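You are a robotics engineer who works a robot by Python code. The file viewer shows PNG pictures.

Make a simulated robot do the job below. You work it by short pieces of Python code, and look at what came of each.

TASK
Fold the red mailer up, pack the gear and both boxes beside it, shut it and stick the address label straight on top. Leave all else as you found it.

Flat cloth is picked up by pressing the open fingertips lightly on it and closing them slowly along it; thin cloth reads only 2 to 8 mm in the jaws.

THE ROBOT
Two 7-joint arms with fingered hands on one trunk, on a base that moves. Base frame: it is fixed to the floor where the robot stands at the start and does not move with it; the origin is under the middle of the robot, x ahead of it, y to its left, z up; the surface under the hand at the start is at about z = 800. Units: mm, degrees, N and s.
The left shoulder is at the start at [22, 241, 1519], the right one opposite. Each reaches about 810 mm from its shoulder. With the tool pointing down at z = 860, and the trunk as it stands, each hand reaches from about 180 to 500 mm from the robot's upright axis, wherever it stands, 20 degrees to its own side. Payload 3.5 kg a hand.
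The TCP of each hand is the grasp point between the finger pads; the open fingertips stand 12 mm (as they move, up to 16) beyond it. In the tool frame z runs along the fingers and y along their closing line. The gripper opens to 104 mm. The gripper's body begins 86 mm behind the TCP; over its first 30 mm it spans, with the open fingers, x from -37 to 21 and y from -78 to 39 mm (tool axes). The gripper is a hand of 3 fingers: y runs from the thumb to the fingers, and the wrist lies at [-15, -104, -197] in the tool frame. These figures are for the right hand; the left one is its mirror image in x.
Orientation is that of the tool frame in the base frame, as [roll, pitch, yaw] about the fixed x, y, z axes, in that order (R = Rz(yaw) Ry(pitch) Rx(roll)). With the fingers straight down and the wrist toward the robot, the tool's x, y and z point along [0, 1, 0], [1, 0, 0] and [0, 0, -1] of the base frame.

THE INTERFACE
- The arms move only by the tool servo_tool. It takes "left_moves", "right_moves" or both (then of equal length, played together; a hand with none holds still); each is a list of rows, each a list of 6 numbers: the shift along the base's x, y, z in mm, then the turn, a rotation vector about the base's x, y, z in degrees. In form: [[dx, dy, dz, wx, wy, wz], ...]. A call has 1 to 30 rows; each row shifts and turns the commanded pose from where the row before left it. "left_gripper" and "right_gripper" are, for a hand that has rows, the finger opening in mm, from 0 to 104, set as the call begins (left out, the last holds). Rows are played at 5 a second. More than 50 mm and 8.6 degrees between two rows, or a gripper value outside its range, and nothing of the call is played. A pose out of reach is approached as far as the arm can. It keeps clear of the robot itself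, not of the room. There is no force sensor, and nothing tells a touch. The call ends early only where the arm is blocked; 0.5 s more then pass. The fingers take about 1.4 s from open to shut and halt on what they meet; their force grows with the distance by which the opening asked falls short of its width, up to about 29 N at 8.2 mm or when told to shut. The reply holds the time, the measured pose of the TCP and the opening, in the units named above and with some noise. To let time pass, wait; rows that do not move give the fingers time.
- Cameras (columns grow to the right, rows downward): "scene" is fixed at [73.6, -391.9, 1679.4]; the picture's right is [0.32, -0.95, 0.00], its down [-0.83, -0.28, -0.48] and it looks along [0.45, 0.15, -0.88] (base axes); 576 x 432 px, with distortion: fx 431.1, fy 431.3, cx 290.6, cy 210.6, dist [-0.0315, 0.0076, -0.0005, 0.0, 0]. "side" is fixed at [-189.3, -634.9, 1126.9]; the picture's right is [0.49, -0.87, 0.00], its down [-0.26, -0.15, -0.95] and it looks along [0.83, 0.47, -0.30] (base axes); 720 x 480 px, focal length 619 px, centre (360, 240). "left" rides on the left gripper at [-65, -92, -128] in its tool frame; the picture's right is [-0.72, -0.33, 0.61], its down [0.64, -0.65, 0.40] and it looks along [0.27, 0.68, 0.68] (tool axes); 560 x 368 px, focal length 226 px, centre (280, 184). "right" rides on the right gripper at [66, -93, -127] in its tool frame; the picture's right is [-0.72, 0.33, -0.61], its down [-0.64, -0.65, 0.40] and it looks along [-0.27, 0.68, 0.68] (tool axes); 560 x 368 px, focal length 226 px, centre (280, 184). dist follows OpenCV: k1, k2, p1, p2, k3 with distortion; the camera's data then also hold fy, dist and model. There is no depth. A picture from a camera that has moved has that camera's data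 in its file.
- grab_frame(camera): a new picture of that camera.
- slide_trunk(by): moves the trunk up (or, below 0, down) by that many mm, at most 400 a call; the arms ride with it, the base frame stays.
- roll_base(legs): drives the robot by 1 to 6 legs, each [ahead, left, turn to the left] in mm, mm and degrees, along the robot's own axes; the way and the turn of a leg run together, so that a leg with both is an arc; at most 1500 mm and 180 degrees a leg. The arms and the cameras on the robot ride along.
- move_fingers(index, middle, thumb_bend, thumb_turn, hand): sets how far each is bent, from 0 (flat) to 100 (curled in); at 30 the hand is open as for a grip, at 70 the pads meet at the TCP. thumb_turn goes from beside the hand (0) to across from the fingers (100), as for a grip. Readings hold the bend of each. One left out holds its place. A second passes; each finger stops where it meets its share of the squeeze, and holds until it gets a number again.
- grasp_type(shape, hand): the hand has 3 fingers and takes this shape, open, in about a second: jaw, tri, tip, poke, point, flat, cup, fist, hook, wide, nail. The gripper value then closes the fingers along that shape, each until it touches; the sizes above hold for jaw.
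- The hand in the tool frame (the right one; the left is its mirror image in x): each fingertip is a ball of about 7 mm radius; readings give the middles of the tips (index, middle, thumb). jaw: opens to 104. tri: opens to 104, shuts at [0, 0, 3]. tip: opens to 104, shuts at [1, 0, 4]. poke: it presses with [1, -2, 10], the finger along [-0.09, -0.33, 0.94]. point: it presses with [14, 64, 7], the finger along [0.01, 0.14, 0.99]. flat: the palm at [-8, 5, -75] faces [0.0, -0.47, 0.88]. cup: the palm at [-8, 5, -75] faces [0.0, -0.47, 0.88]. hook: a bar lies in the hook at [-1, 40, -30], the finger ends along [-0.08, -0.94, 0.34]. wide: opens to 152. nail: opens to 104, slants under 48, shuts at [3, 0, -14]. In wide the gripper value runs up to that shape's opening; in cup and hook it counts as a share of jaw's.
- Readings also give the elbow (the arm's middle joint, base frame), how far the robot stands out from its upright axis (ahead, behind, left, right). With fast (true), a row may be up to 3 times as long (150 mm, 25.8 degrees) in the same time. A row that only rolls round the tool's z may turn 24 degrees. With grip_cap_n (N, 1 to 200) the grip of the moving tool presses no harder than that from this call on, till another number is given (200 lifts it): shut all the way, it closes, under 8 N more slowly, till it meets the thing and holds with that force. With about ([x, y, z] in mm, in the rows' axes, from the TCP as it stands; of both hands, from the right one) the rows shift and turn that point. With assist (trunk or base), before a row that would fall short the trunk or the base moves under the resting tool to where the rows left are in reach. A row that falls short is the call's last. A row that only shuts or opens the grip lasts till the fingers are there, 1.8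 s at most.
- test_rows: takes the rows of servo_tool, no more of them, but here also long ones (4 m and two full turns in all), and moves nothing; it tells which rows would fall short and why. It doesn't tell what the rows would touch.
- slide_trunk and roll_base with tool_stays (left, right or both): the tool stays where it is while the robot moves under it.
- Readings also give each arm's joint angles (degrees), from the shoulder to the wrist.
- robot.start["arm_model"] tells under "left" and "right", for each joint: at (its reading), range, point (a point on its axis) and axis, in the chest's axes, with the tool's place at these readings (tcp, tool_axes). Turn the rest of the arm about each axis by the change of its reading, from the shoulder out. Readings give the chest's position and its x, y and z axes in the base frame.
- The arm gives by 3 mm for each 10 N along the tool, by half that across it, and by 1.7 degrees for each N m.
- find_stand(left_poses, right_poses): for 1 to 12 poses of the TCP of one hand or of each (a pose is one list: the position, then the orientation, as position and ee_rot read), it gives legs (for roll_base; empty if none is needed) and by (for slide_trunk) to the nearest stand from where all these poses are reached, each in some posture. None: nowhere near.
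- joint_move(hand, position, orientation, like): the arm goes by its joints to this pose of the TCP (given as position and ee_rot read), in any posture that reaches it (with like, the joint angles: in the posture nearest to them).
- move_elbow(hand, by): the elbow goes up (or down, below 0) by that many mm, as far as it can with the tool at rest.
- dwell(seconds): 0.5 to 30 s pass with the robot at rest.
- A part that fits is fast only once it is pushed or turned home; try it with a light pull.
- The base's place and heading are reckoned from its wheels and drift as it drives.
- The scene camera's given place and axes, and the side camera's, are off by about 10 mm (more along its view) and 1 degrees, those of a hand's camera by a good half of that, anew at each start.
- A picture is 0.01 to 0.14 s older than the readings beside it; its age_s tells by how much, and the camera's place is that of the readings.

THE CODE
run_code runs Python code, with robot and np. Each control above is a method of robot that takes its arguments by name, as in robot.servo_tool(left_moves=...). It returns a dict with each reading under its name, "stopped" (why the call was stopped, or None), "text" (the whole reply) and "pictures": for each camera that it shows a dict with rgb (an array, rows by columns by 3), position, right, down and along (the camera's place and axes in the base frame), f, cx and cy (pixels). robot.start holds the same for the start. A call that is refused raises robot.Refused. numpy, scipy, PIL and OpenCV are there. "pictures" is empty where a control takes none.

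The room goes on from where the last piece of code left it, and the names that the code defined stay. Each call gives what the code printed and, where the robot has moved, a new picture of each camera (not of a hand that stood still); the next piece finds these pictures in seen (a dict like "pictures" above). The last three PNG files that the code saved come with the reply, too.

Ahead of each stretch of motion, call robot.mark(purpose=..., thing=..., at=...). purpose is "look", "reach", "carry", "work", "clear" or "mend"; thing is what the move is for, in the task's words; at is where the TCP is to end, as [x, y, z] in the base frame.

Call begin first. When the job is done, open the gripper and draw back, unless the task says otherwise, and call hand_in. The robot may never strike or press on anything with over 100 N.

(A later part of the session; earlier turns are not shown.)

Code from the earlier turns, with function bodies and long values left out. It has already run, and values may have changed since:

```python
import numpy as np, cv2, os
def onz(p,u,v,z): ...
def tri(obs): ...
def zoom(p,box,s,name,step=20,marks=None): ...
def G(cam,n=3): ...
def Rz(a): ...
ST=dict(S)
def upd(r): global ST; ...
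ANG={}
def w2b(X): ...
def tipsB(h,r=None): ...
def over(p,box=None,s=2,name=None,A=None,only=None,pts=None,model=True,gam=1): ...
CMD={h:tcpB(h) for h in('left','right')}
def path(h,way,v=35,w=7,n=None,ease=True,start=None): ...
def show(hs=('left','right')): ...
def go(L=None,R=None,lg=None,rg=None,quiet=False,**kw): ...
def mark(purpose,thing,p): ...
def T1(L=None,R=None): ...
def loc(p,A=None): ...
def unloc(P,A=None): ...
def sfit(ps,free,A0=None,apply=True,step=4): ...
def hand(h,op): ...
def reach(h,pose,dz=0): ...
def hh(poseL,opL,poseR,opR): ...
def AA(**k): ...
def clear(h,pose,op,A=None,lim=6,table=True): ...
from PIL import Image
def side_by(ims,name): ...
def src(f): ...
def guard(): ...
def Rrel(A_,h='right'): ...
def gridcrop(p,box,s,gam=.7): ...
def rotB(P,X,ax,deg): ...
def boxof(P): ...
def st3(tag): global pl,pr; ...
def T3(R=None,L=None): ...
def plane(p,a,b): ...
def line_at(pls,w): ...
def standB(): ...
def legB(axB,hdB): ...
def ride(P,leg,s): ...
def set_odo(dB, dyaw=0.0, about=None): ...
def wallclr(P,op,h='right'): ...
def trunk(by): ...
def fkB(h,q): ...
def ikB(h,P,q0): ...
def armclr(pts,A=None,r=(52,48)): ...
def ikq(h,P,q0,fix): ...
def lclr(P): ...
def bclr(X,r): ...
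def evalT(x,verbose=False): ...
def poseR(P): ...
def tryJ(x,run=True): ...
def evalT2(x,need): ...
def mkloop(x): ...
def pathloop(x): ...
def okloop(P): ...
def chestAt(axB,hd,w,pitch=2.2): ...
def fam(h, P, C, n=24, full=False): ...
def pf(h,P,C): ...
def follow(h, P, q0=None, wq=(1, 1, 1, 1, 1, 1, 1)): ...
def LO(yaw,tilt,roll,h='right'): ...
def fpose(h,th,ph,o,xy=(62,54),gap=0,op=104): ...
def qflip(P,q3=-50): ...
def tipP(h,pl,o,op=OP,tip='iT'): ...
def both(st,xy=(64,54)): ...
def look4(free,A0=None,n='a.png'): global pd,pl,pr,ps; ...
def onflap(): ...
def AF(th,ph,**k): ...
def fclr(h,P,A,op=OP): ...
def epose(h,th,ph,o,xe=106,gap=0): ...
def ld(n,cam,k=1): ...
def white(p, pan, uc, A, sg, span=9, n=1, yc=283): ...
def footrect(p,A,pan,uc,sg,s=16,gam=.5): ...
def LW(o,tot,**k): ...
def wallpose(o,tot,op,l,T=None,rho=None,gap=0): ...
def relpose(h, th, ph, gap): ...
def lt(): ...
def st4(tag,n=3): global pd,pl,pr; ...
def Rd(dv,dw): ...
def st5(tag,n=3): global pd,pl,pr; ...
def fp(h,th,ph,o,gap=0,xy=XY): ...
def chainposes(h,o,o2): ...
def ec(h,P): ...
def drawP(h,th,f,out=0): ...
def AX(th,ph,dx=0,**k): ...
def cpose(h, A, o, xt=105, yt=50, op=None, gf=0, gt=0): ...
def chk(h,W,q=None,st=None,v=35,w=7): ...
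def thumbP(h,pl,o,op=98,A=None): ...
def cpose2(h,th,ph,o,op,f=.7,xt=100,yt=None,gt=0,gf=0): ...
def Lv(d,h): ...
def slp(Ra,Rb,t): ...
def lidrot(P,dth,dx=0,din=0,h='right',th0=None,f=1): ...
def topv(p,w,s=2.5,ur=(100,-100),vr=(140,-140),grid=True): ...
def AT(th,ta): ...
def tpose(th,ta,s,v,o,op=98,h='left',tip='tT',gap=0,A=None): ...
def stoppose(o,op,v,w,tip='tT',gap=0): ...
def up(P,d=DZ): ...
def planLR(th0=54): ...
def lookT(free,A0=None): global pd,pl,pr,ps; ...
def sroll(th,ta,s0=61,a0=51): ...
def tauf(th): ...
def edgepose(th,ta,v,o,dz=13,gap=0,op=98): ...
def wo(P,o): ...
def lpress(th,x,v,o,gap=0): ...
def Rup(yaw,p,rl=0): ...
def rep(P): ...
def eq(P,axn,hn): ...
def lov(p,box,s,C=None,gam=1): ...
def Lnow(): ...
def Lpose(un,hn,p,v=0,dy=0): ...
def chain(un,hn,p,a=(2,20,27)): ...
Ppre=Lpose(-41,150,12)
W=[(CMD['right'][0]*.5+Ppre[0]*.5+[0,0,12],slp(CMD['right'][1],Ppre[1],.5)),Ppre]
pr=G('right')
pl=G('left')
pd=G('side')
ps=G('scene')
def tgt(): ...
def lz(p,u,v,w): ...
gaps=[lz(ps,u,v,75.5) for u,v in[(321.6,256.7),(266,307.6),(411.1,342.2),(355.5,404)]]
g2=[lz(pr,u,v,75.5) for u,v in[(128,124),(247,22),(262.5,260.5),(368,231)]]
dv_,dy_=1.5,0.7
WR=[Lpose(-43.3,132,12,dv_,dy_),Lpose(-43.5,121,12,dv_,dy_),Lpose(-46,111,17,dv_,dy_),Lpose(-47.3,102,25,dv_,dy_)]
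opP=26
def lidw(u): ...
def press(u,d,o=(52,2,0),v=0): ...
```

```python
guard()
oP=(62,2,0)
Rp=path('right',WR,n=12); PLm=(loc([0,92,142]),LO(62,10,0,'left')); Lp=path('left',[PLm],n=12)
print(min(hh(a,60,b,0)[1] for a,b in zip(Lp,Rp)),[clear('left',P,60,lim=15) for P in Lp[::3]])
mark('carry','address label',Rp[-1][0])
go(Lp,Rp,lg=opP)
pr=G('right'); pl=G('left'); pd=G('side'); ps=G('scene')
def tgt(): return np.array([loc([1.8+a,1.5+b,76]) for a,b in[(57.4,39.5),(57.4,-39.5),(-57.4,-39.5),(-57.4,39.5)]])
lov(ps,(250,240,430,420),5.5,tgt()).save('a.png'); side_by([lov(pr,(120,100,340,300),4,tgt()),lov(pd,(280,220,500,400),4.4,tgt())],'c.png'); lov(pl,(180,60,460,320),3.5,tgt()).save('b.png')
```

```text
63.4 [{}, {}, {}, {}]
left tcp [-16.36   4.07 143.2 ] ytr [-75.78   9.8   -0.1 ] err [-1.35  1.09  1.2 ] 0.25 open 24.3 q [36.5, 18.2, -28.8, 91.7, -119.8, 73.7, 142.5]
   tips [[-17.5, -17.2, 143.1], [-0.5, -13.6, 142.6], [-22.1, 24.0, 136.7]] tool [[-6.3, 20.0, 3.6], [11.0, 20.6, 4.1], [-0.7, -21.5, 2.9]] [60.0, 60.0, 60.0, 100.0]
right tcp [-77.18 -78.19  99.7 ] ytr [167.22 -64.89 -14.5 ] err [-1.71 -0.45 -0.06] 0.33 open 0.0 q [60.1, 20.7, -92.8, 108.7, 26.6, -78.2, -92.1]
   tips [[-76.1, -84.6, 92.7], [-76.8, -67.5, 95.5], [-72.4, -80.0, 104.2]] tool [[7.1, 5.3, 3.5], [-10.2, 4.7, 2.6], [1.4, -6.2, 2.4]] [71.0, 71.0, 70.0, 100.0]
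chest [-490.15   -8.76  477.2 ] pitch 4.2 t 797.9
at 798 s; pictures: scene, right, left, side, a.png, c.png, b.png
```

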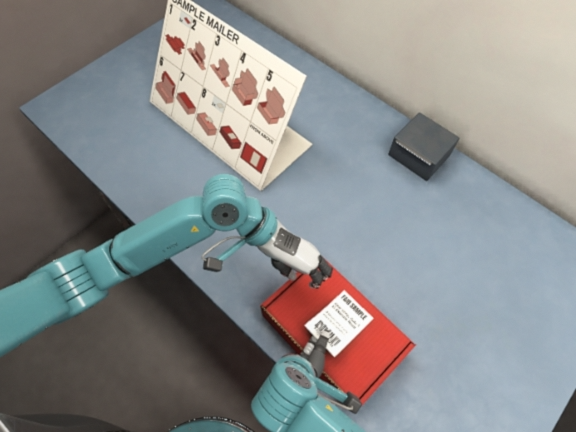

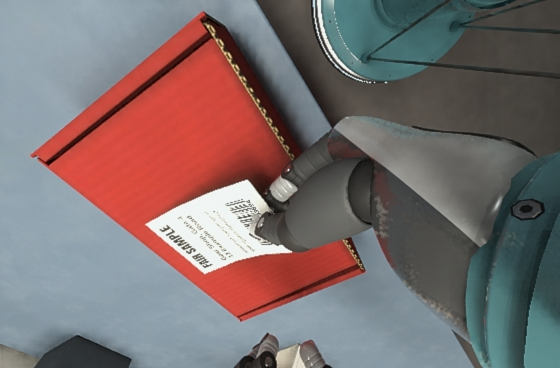

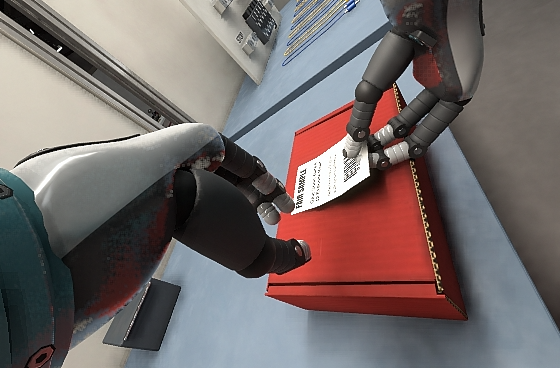

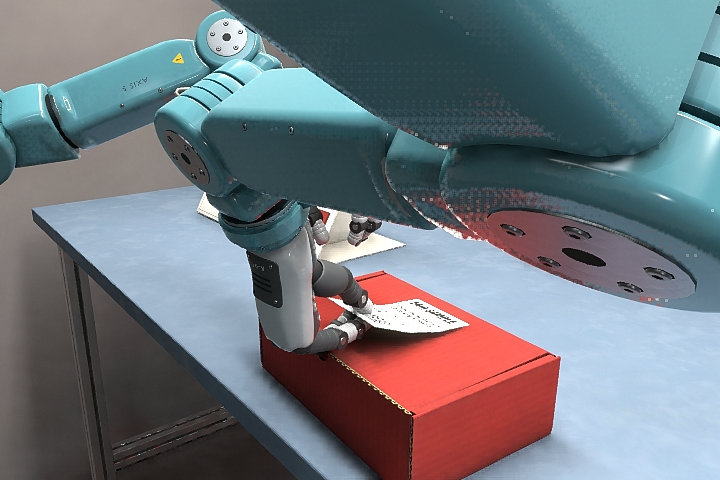

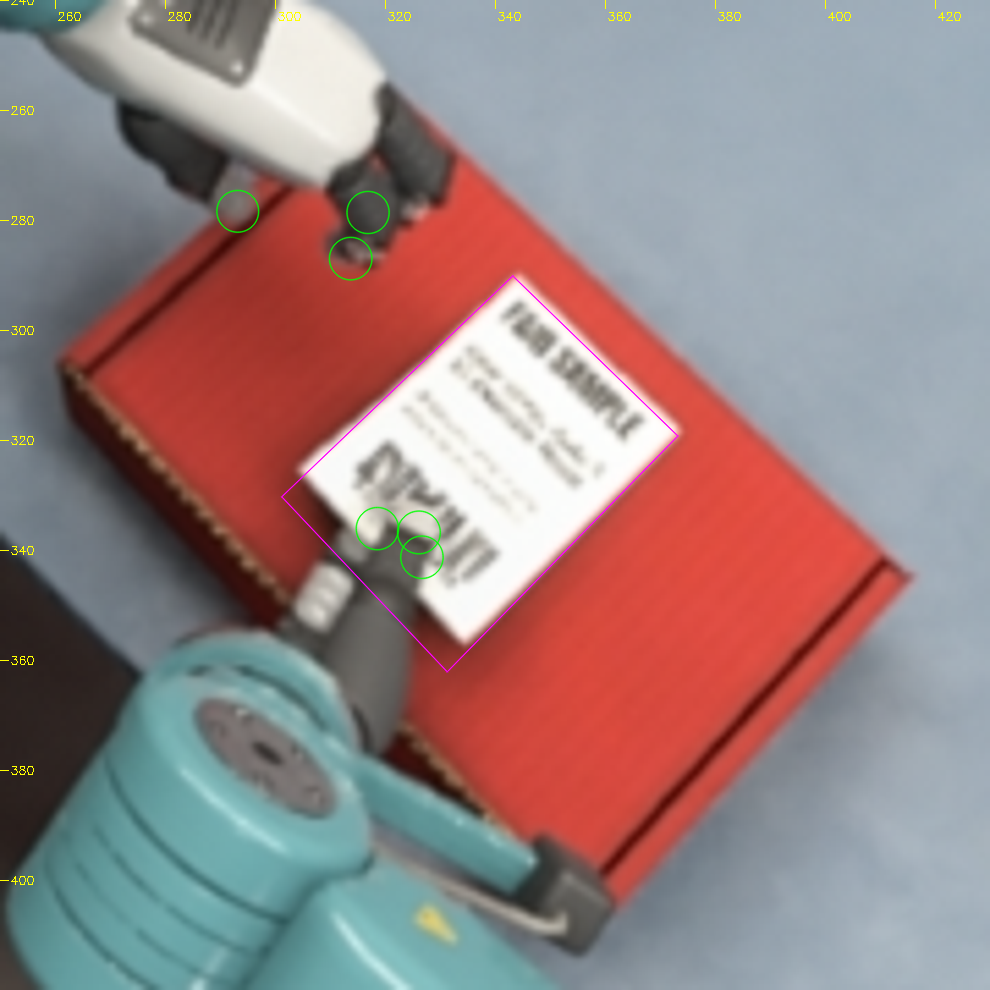

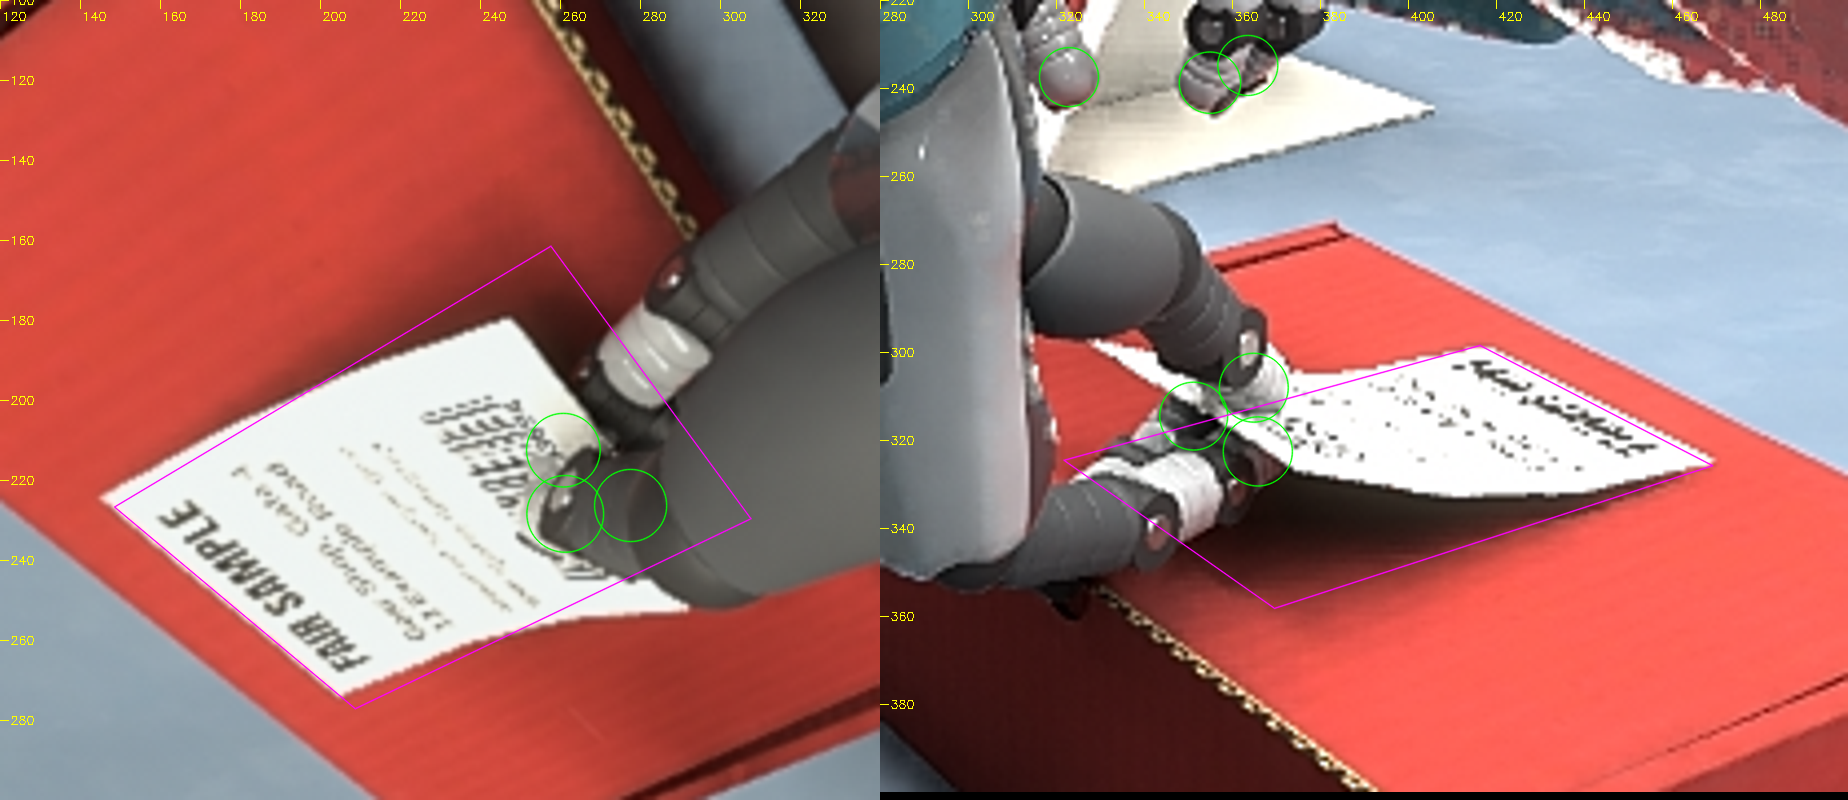

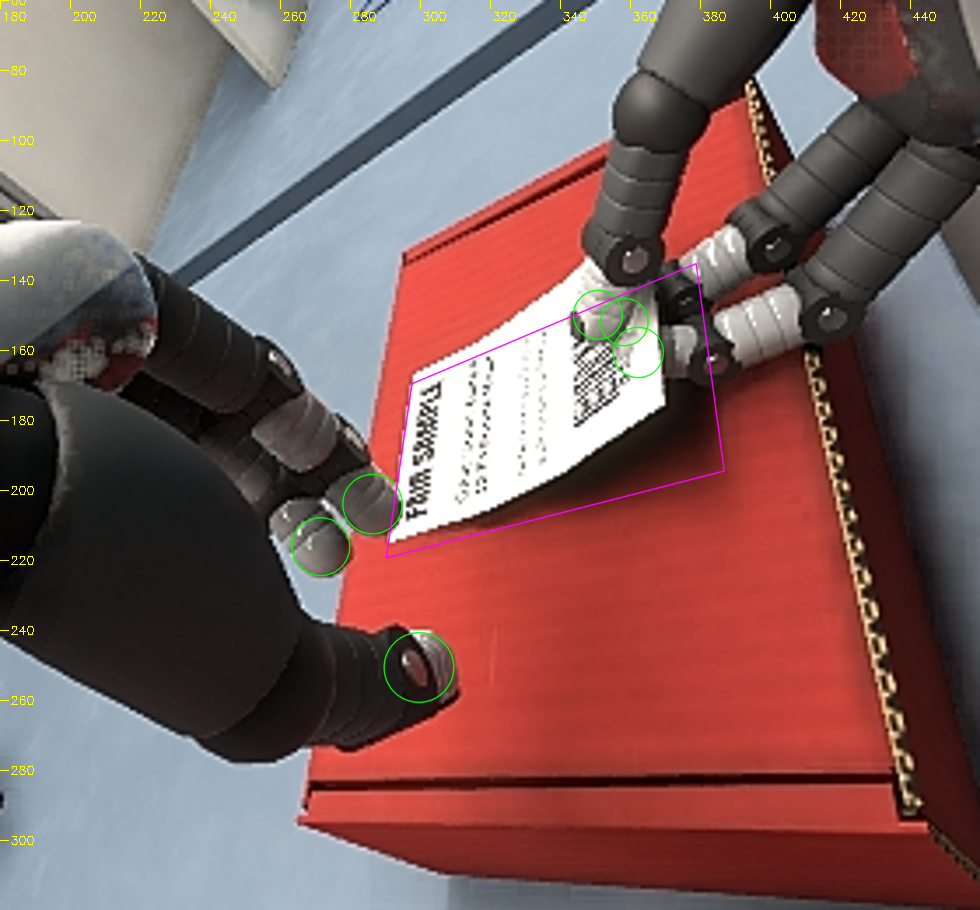

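```python
guard()
q_=[lz(ps,343.7,289.4,77.3),lz(ps,373.8,318.7,77.3),lz(ps,334.5,357.4,101.5),lz(ps,303.4,325,101.5)]; print(np.round(q_,1))
a=(q_[0]+q_[1])/2-(q_[2]+q_[3])/2; print('axis angle',np.degrees(np.arctan2(a[1],a[0])).round(2))
oP=(66,2,0)
WL=[press(36,-24,oP,v=14),press(39,-8,oP,v=1),press(39,3,oP,v=1)]
Lp=path('left',WL[:2],n=7); Lp+=path('left',WL[2:],start=Lp[-1],n=4)
print(min(hh(P,opP,CMD['right'],0)[1] for P in Lp),chk('left',WL)[-1],round(reach('left',WL[-1])))
if abs(np.degrees(np.arctan2(a[1],a[0]))-.3)<1.5:
    mark('work','address label',WL[-1][0])
    go(Lp,None)
    pr=G('right'); pl=G('left'); pd=G('side'); ps=G('scene')
    side_by([lov(pr,(120,100,340,300),4,tgt()),lov(pd,(280,220,500,400),4.4,tgt())],'c.png'); lov(pl,(180,60,460,320),3.5,tgt()).save('b.png')
    print([unloc(t).round(1) for t in tipsB('left')])
```

```text
[[ 60.5  41.   77.3]
 [ 60.3 -38.3  77.3]
 [-50.5 -37.7 101.5]
 [-50.8  41.3 101.5]]
axis angle -0.24
48.8 ([47, 1, -39, 63, -128, 67, 137], 'e', 0.0, 'dq', 2, 'q6', 67) 525
left tcp [ -0.47 -95.64  89.1 ] ytr [-79.6   1.9   0. ] err [-1.8  -0.97  2.45] 0.14 open 24.3 q [47.6, 1.2, -39.7, 63.5, -128.1, 67.6, 138.2]
   tips [[-3.0, -116.6, 86.2], [14.1, -114.0, 85.7], [-5.0, -74.7, 85.5]] tool [[-6.3, 20.0, 3.6], [11.0, 20.6, 4.1], [-0.7, -21.5, 2.9]] [60.0, 60.0, 60.0, 100.0]
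chest [-490.39   -8.61  477.3 ] pitch 4.1 t 800.4
[array([ 39.9, -21.3,  86.2]), array([ 56. , -14.8,  85.7]), array([28.1, 18.9, 85.5])]
at 800 s; pictures: scene, left, side, c.png, b.png
```

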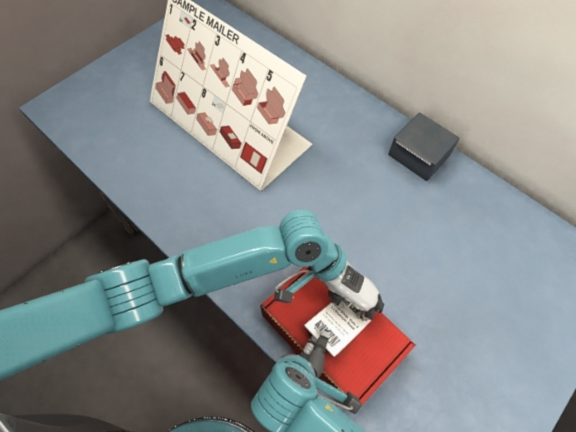

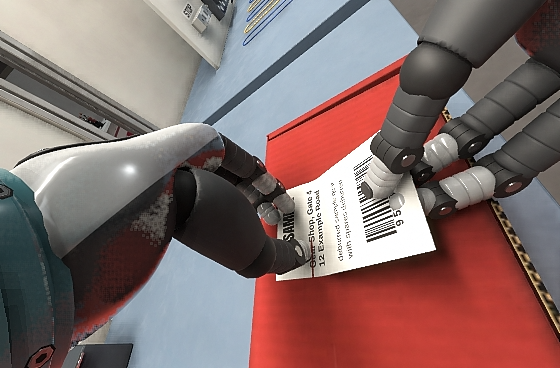

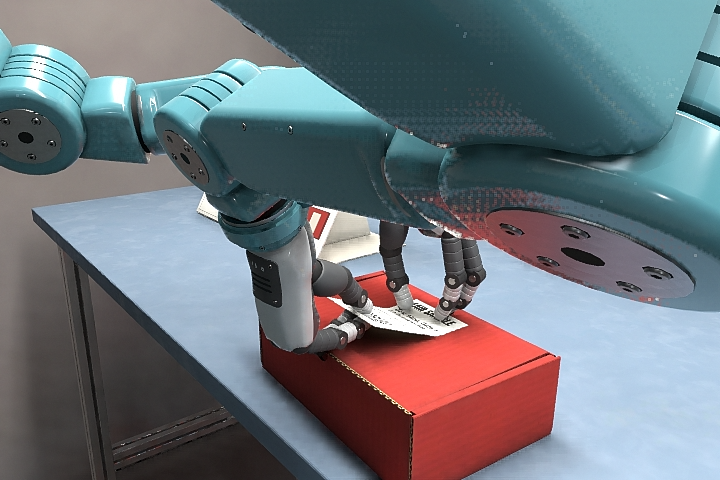

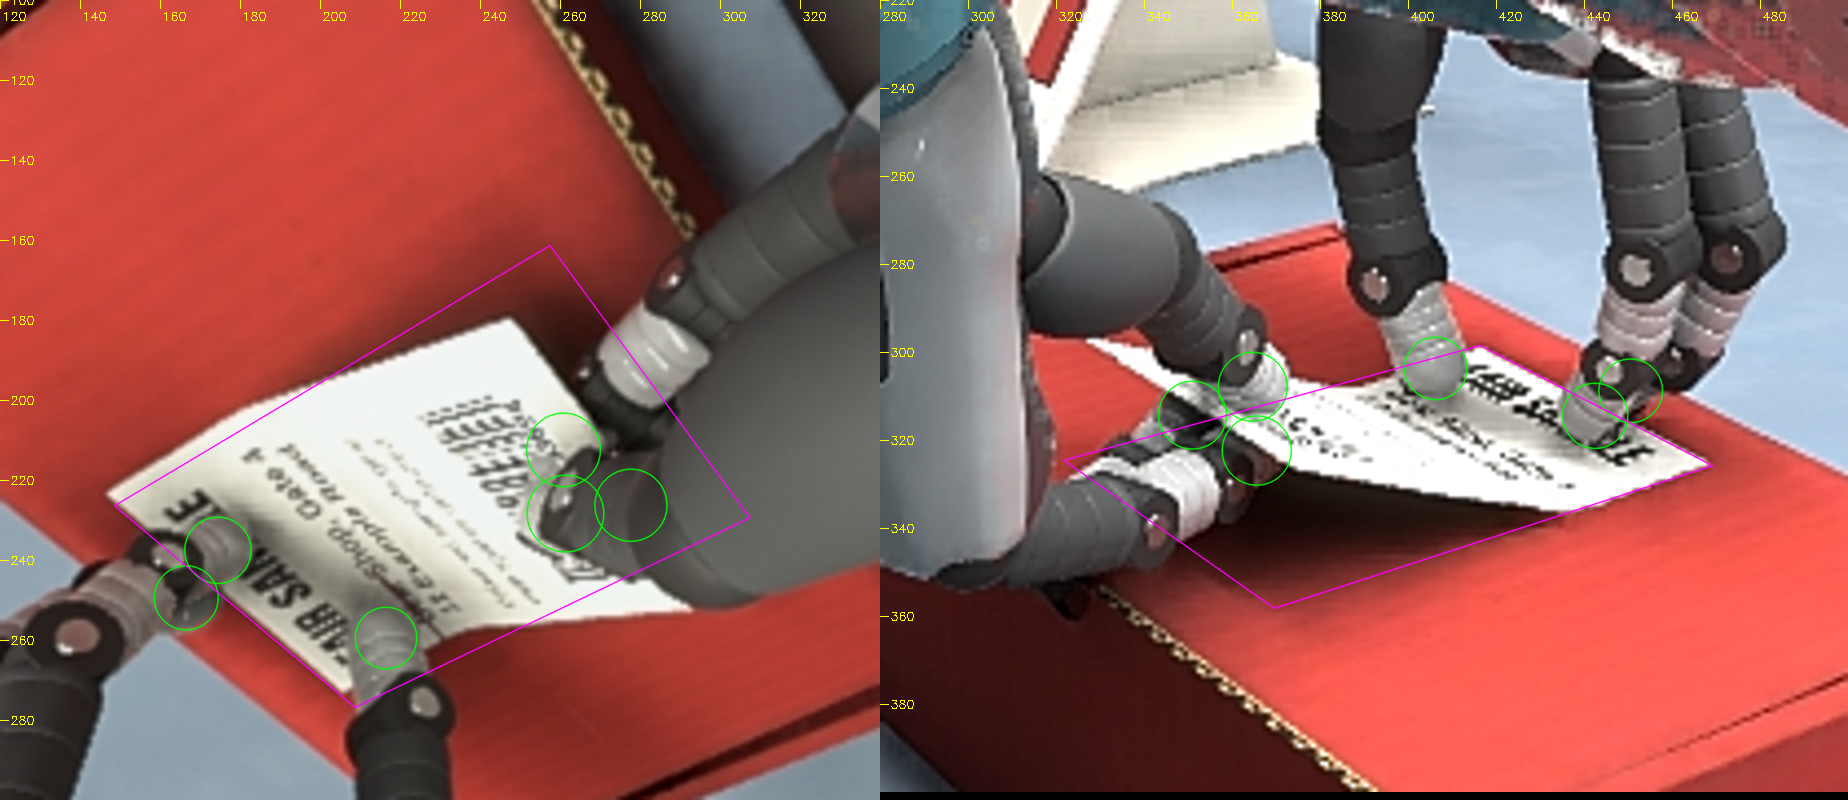

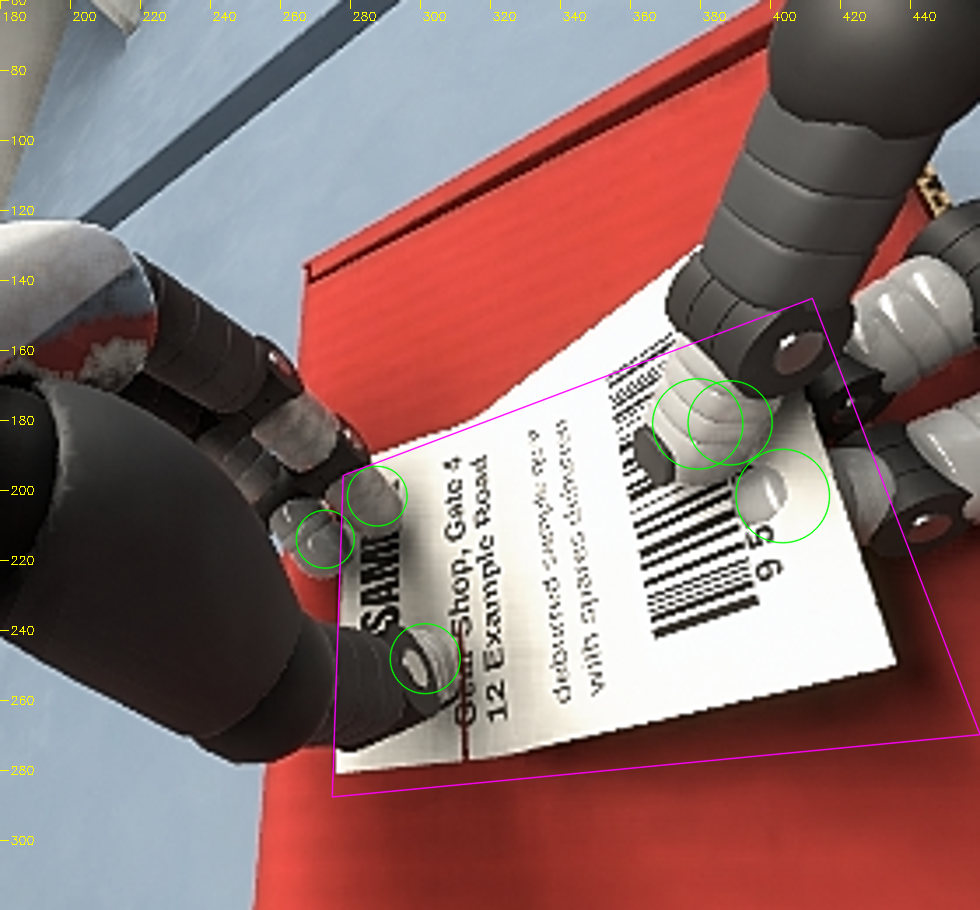

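```python
guard()
c=CMD['right']; Rb=Rz(ANG['yaw'])
WR=[(c[0]+Rb@[-24,0,6],c[1]),(c[0]+Rb@[-42,-25,30],c[1]),(c[0]+Rb@[-40,-150,70],c[1])]
Rp=path('right',WR,n=11)
print([clear('right',P,0,lim=6) for P in Rp[:6]],[(x,round(np.linalg.norm(fkB('right',x[0])[1][5,:2]-standB()[0]))) for x in chk('right',WR)])
t=T1(None,Rp); print(t)
if 'every row' in t:
    mark('clear','address label',WR[-1][0])
    r=upd(robot.move_fingers(thumb_bend=50,hand='right')); print(r['stopped'],ST['right_bend'],ST['right_fingertips'])
    go(None,Rp)
    pr=G('right'); pl=G('left'); pd=G('side'); ps=G('scene')
    side_by([lov(ps,(250,240,430,420),4.4,tgt()),lov(pd,(280,220,500,400),4.4,tgt())],'c.png'); lov(pl,(220,100,500,330),3.5,tgt()).save('b.png')
```

```text
[{}, {}, {}, {}, {}, {}] [(([59, 20, -94, 113, 25, -82, -89], 'e', 0.0, 'dq', 4, 'q6', 82), 289), (([60, 25, -93, 122, 25, -86, -88], 'e', 0.0, 'dq', 5, 'q6', 84), 277), (([64, 53, -91, 141, 30, -79, -94], 'e', 0.0, 'dq', 8, 'q6', 79), 316)]
every row is in reach
None [71.0, 71.0, 56.0, 100.0] [[7.1, 5.3, 3.5], [-9.8, 6.3, 3.1], [-2.9, -33.1, 4.0]]
right tcp [-152.7  -214.75  169.8 ] ytr [167.25 -64.97 -14.79] err [-2.83 -0.75  0.04] 0.11 open 22.7 q [63.3, 53.0, -90.9, 141.2, 30.2, -79.2, -94.0]
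   tips [[-151.6, -221.1, 162.8], [-152.0, -204.5, 164.5], [-135.5, -215.5, 196.9]] tool [[7.1, 5.3, 3.5], [-9.6, 5.5, 3.4], [-2.0, -31.7, 4.5]] [70.0, 71.0, 56.0, 100.0]
chest [-490.76   -7.46  477.1 ] pitch 4.1 t 804.4
at 805 s; pictures: scene, right, left, side, c.png, b.png
```

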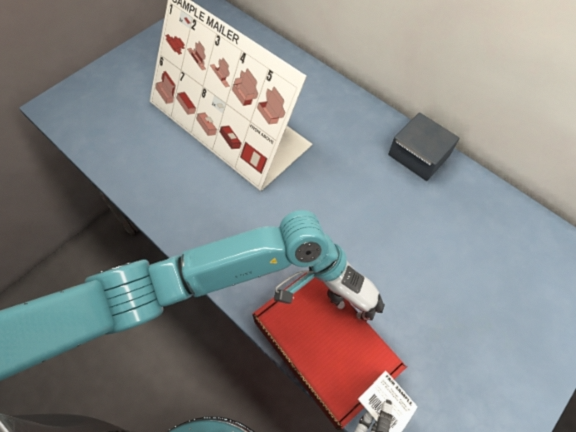

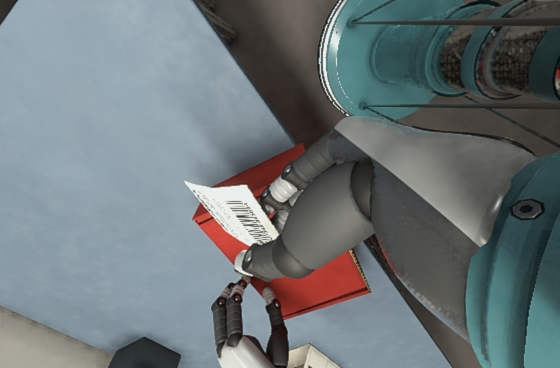

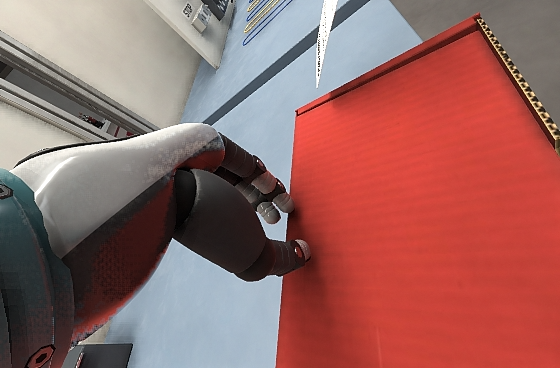

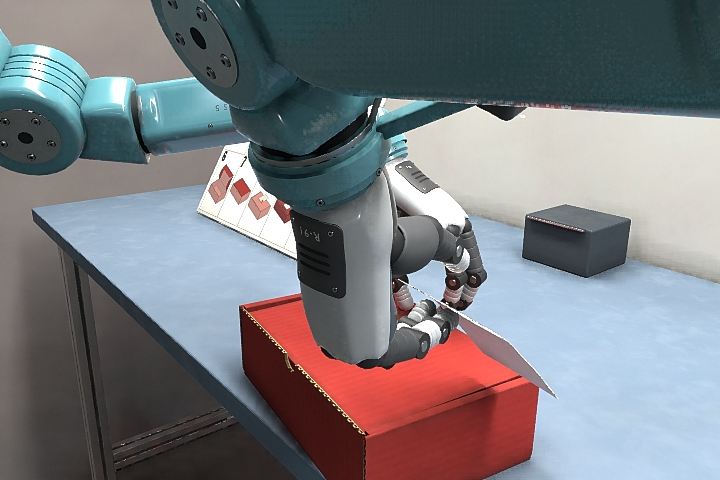

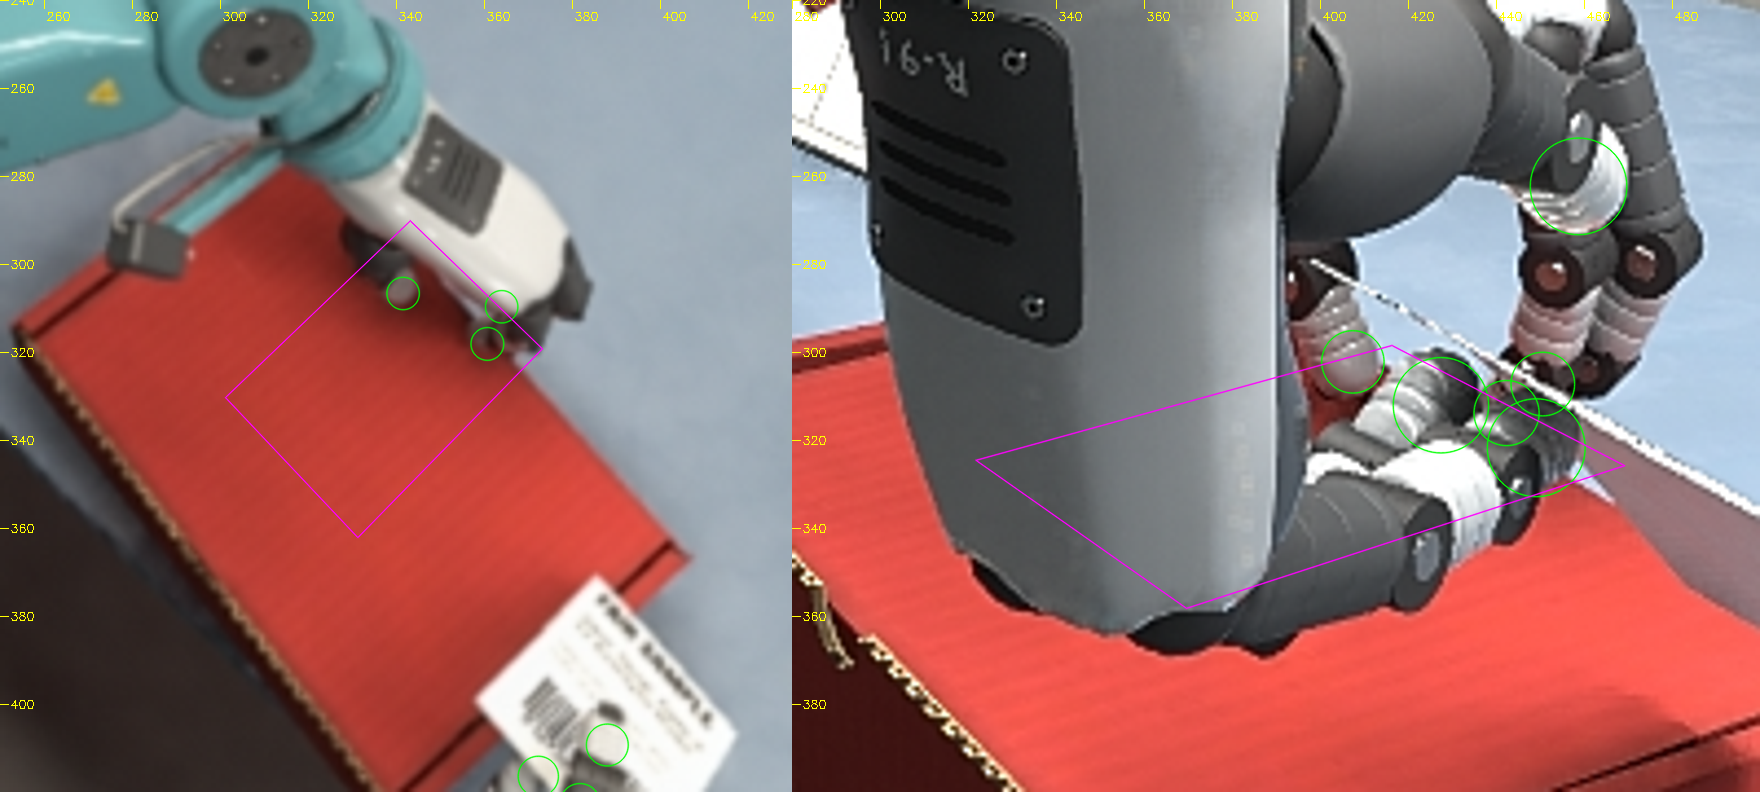

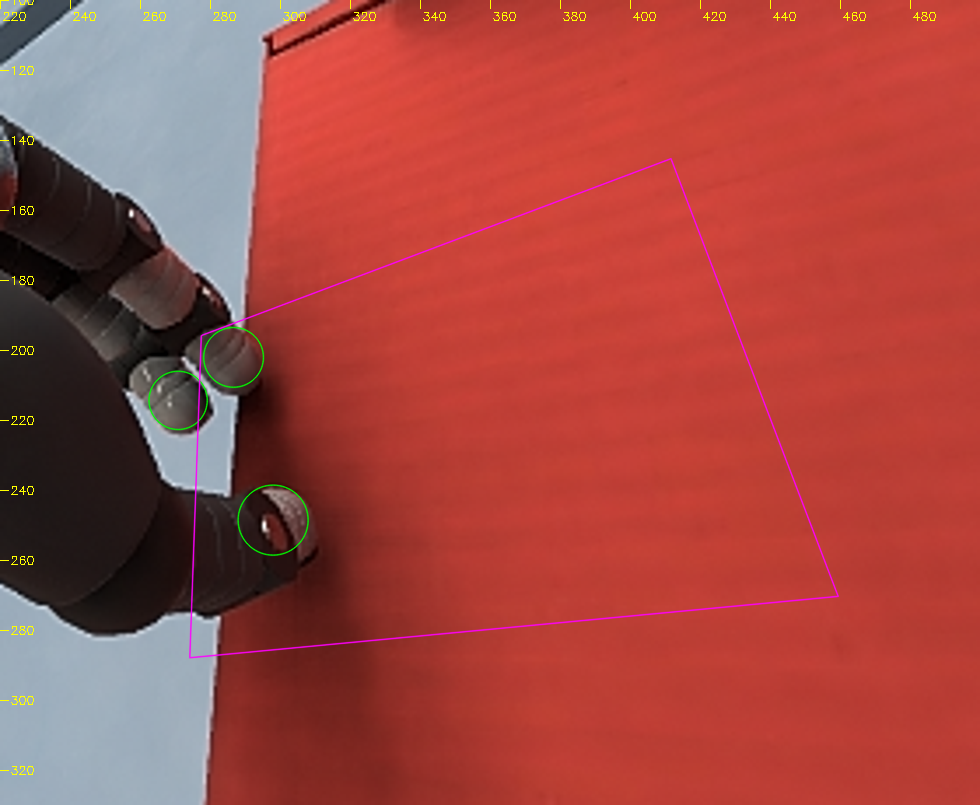

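```python
guard()
def raw(p,box,s,gam=1):
    return Image.fromarray(zoom(np.clip((p['rgb']/255.)**gam*255,0,255).astype(np.uint8),box,s,None))
side_by([raw(pr,(215,165,315,265),9),raw(pd,(385,260,485,360),9)],'a.png')
A0=dict(ANG)
sfit([ps,pd,pr],['du','dv','yaw'],A0=AA(du=-68,dv=-85,yaw=-19))
side_by([Image.fromarray(over(ps,(230,230,450,432),s=4)),Image.fromarray(over(pr,(150,110,400,330),s=3.6))],'b.png')
print([loc([a,b,0]).round() for a,b in[(-80,126),(-80,-126)]],[round(loc([a,b,0])[0]-(-146.5+.167*loc([a,b,0])[1])) for a,b in[(-80,126),(-80,-126)]])
print([unloc(t).round(1) for t in tipsB('left')]); show(['left'])
```

```text
{'du': -69.7, 'dv': -86.4, 'yaw': -18.5} cost 3486 -> 3103
[array([-106.,   59.,    0.]), array([-186., -180.,    0.])] [31, -9]
[array([72.9, -7. , 86.6]), array([88.7,  1. , 87. ]), array([59.2, 31.9, 86.7])]
left tcp [  0.14 -95.19  90.4 ] ytr [-79.6   1.8   0.1] err [-1.19 -0.52  3.75] 0.25 open 24.3 q [47.6, 1.2, -39.7, 63.4, -128.2, 67.6, 138.4]
   tips [[-2.8, -116.2, 86.6], [14.7, -113.6, 87.0], [-3.5, -74.9, 86.7]] tool [[-6.7, 20.0, 4.4], [11.0, 20.6, 4.1], [0.1, -20.7, 3.1]] [59.0, 60.0, 61.0, 100.0]
chest [-490.76   -7.46  477.1 ] pitch 4.1 t 804.4
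at 805 s; pictures: a.png, b.png
```

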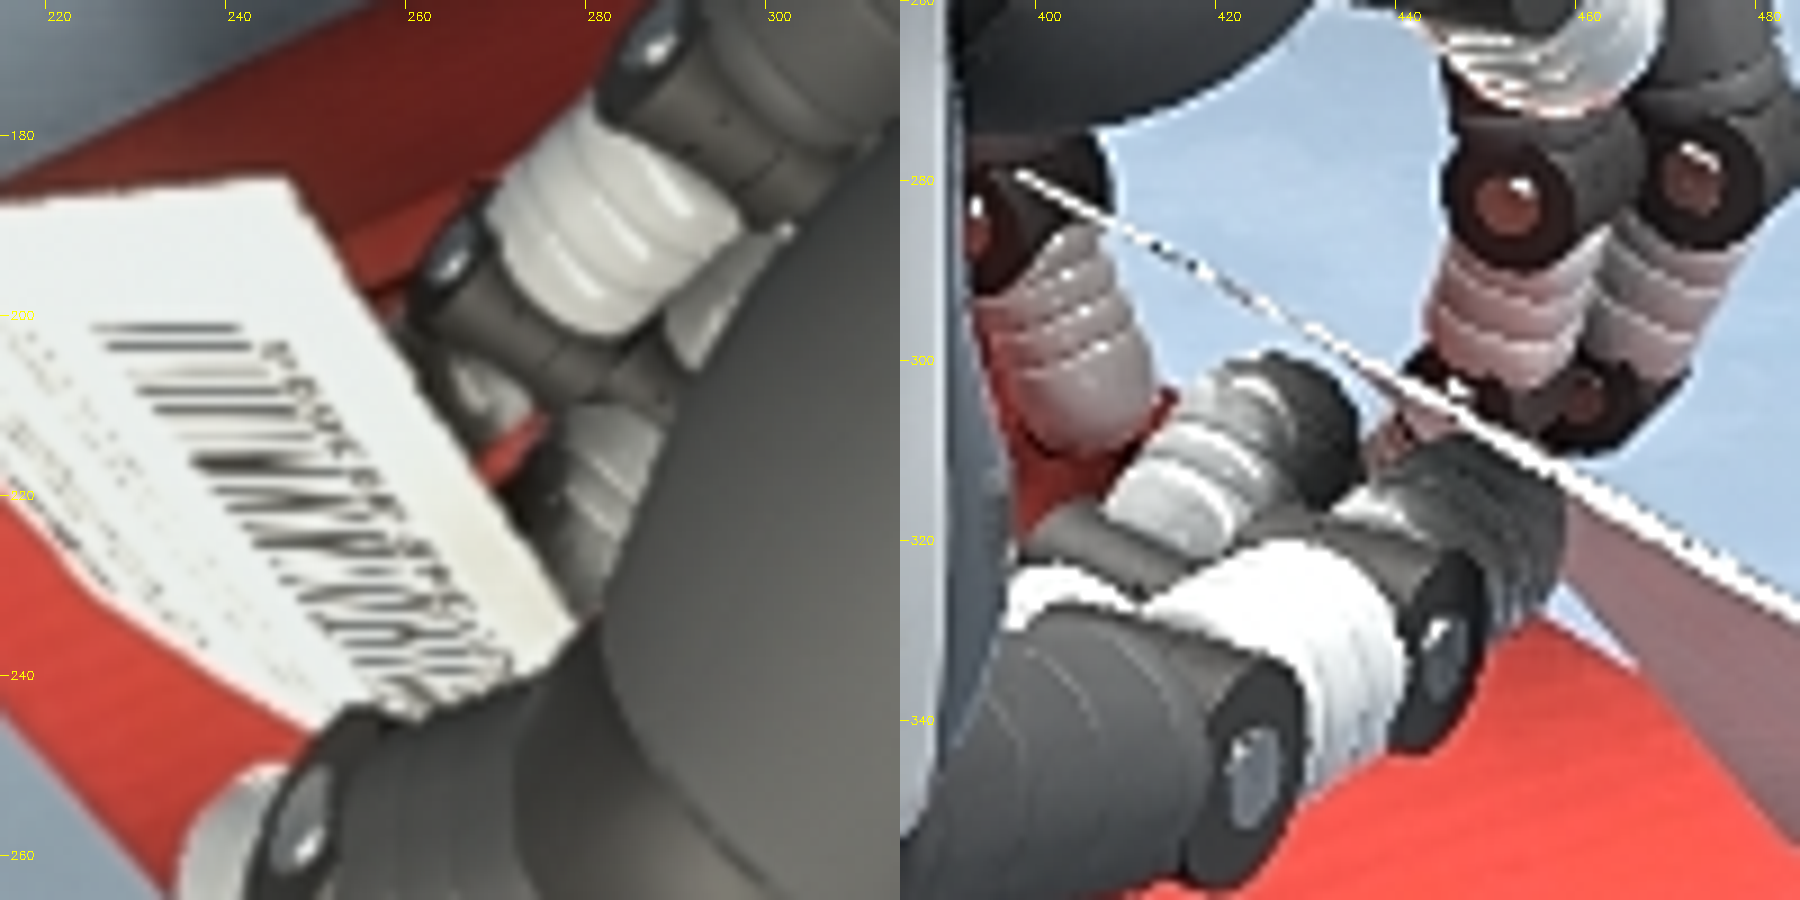

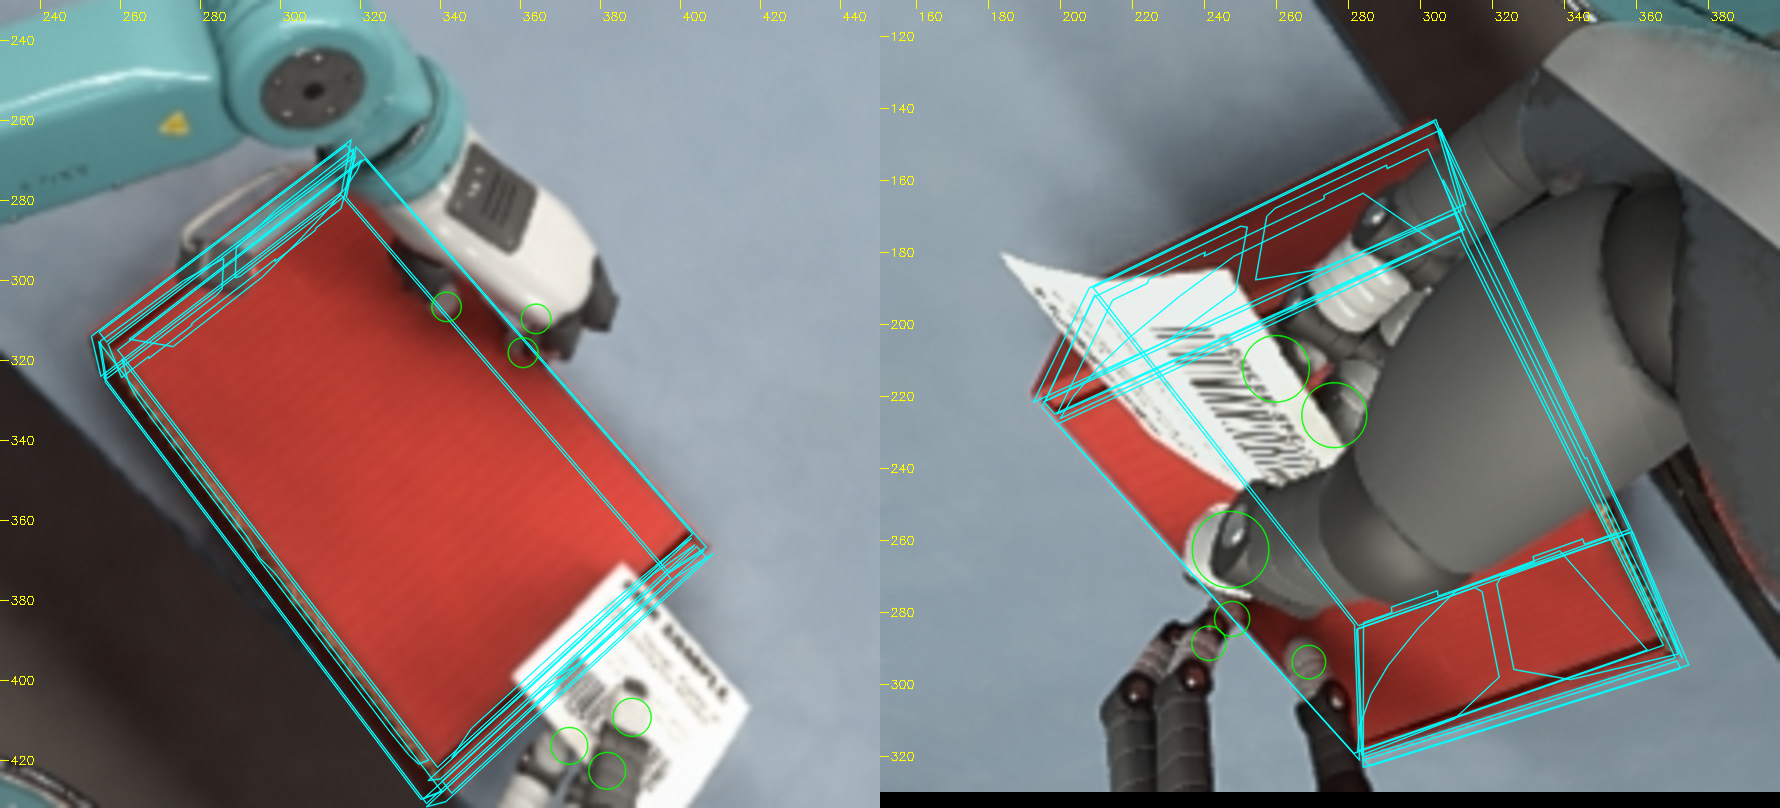

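```python
guard()
pr=G('right');pl=G('left');pd=G('side');ps=G('scene')
from PIL import Image
Image.fromarray(pr['rgb']).resize((1120,736),Image.LANCZOS).save('a_r.png')
Image.fromarray(pd['rgb']).resize((1440,960),Image.LANCZOS).save('a_d.png')
Image.fromarray(ps['rgb']).resize((1152,864),Image.LANCZOS).save('a_s.png')
print(ANG)
```

```text
{'du': -69.72030440208422, 'dv': -86.36686194746852, 'yaw': -18.538817434546658, 'F': 91.07101251760739, 'eFR': 90, 'eFL': 90, 'hz': 1, 'B': 90.0, 'lid': 91.5, 'dR': 91, 'dL': 91, 'eBR': 90, 'tuck': 90, 'eBL': 90, 'oL': 90, 'sL': 90, 'iL': 90, 'oR': 90, 'sR': 90, 'iR': 90}
at 805 s; pictures: a_r.png, a_d.png, a_s.png
```

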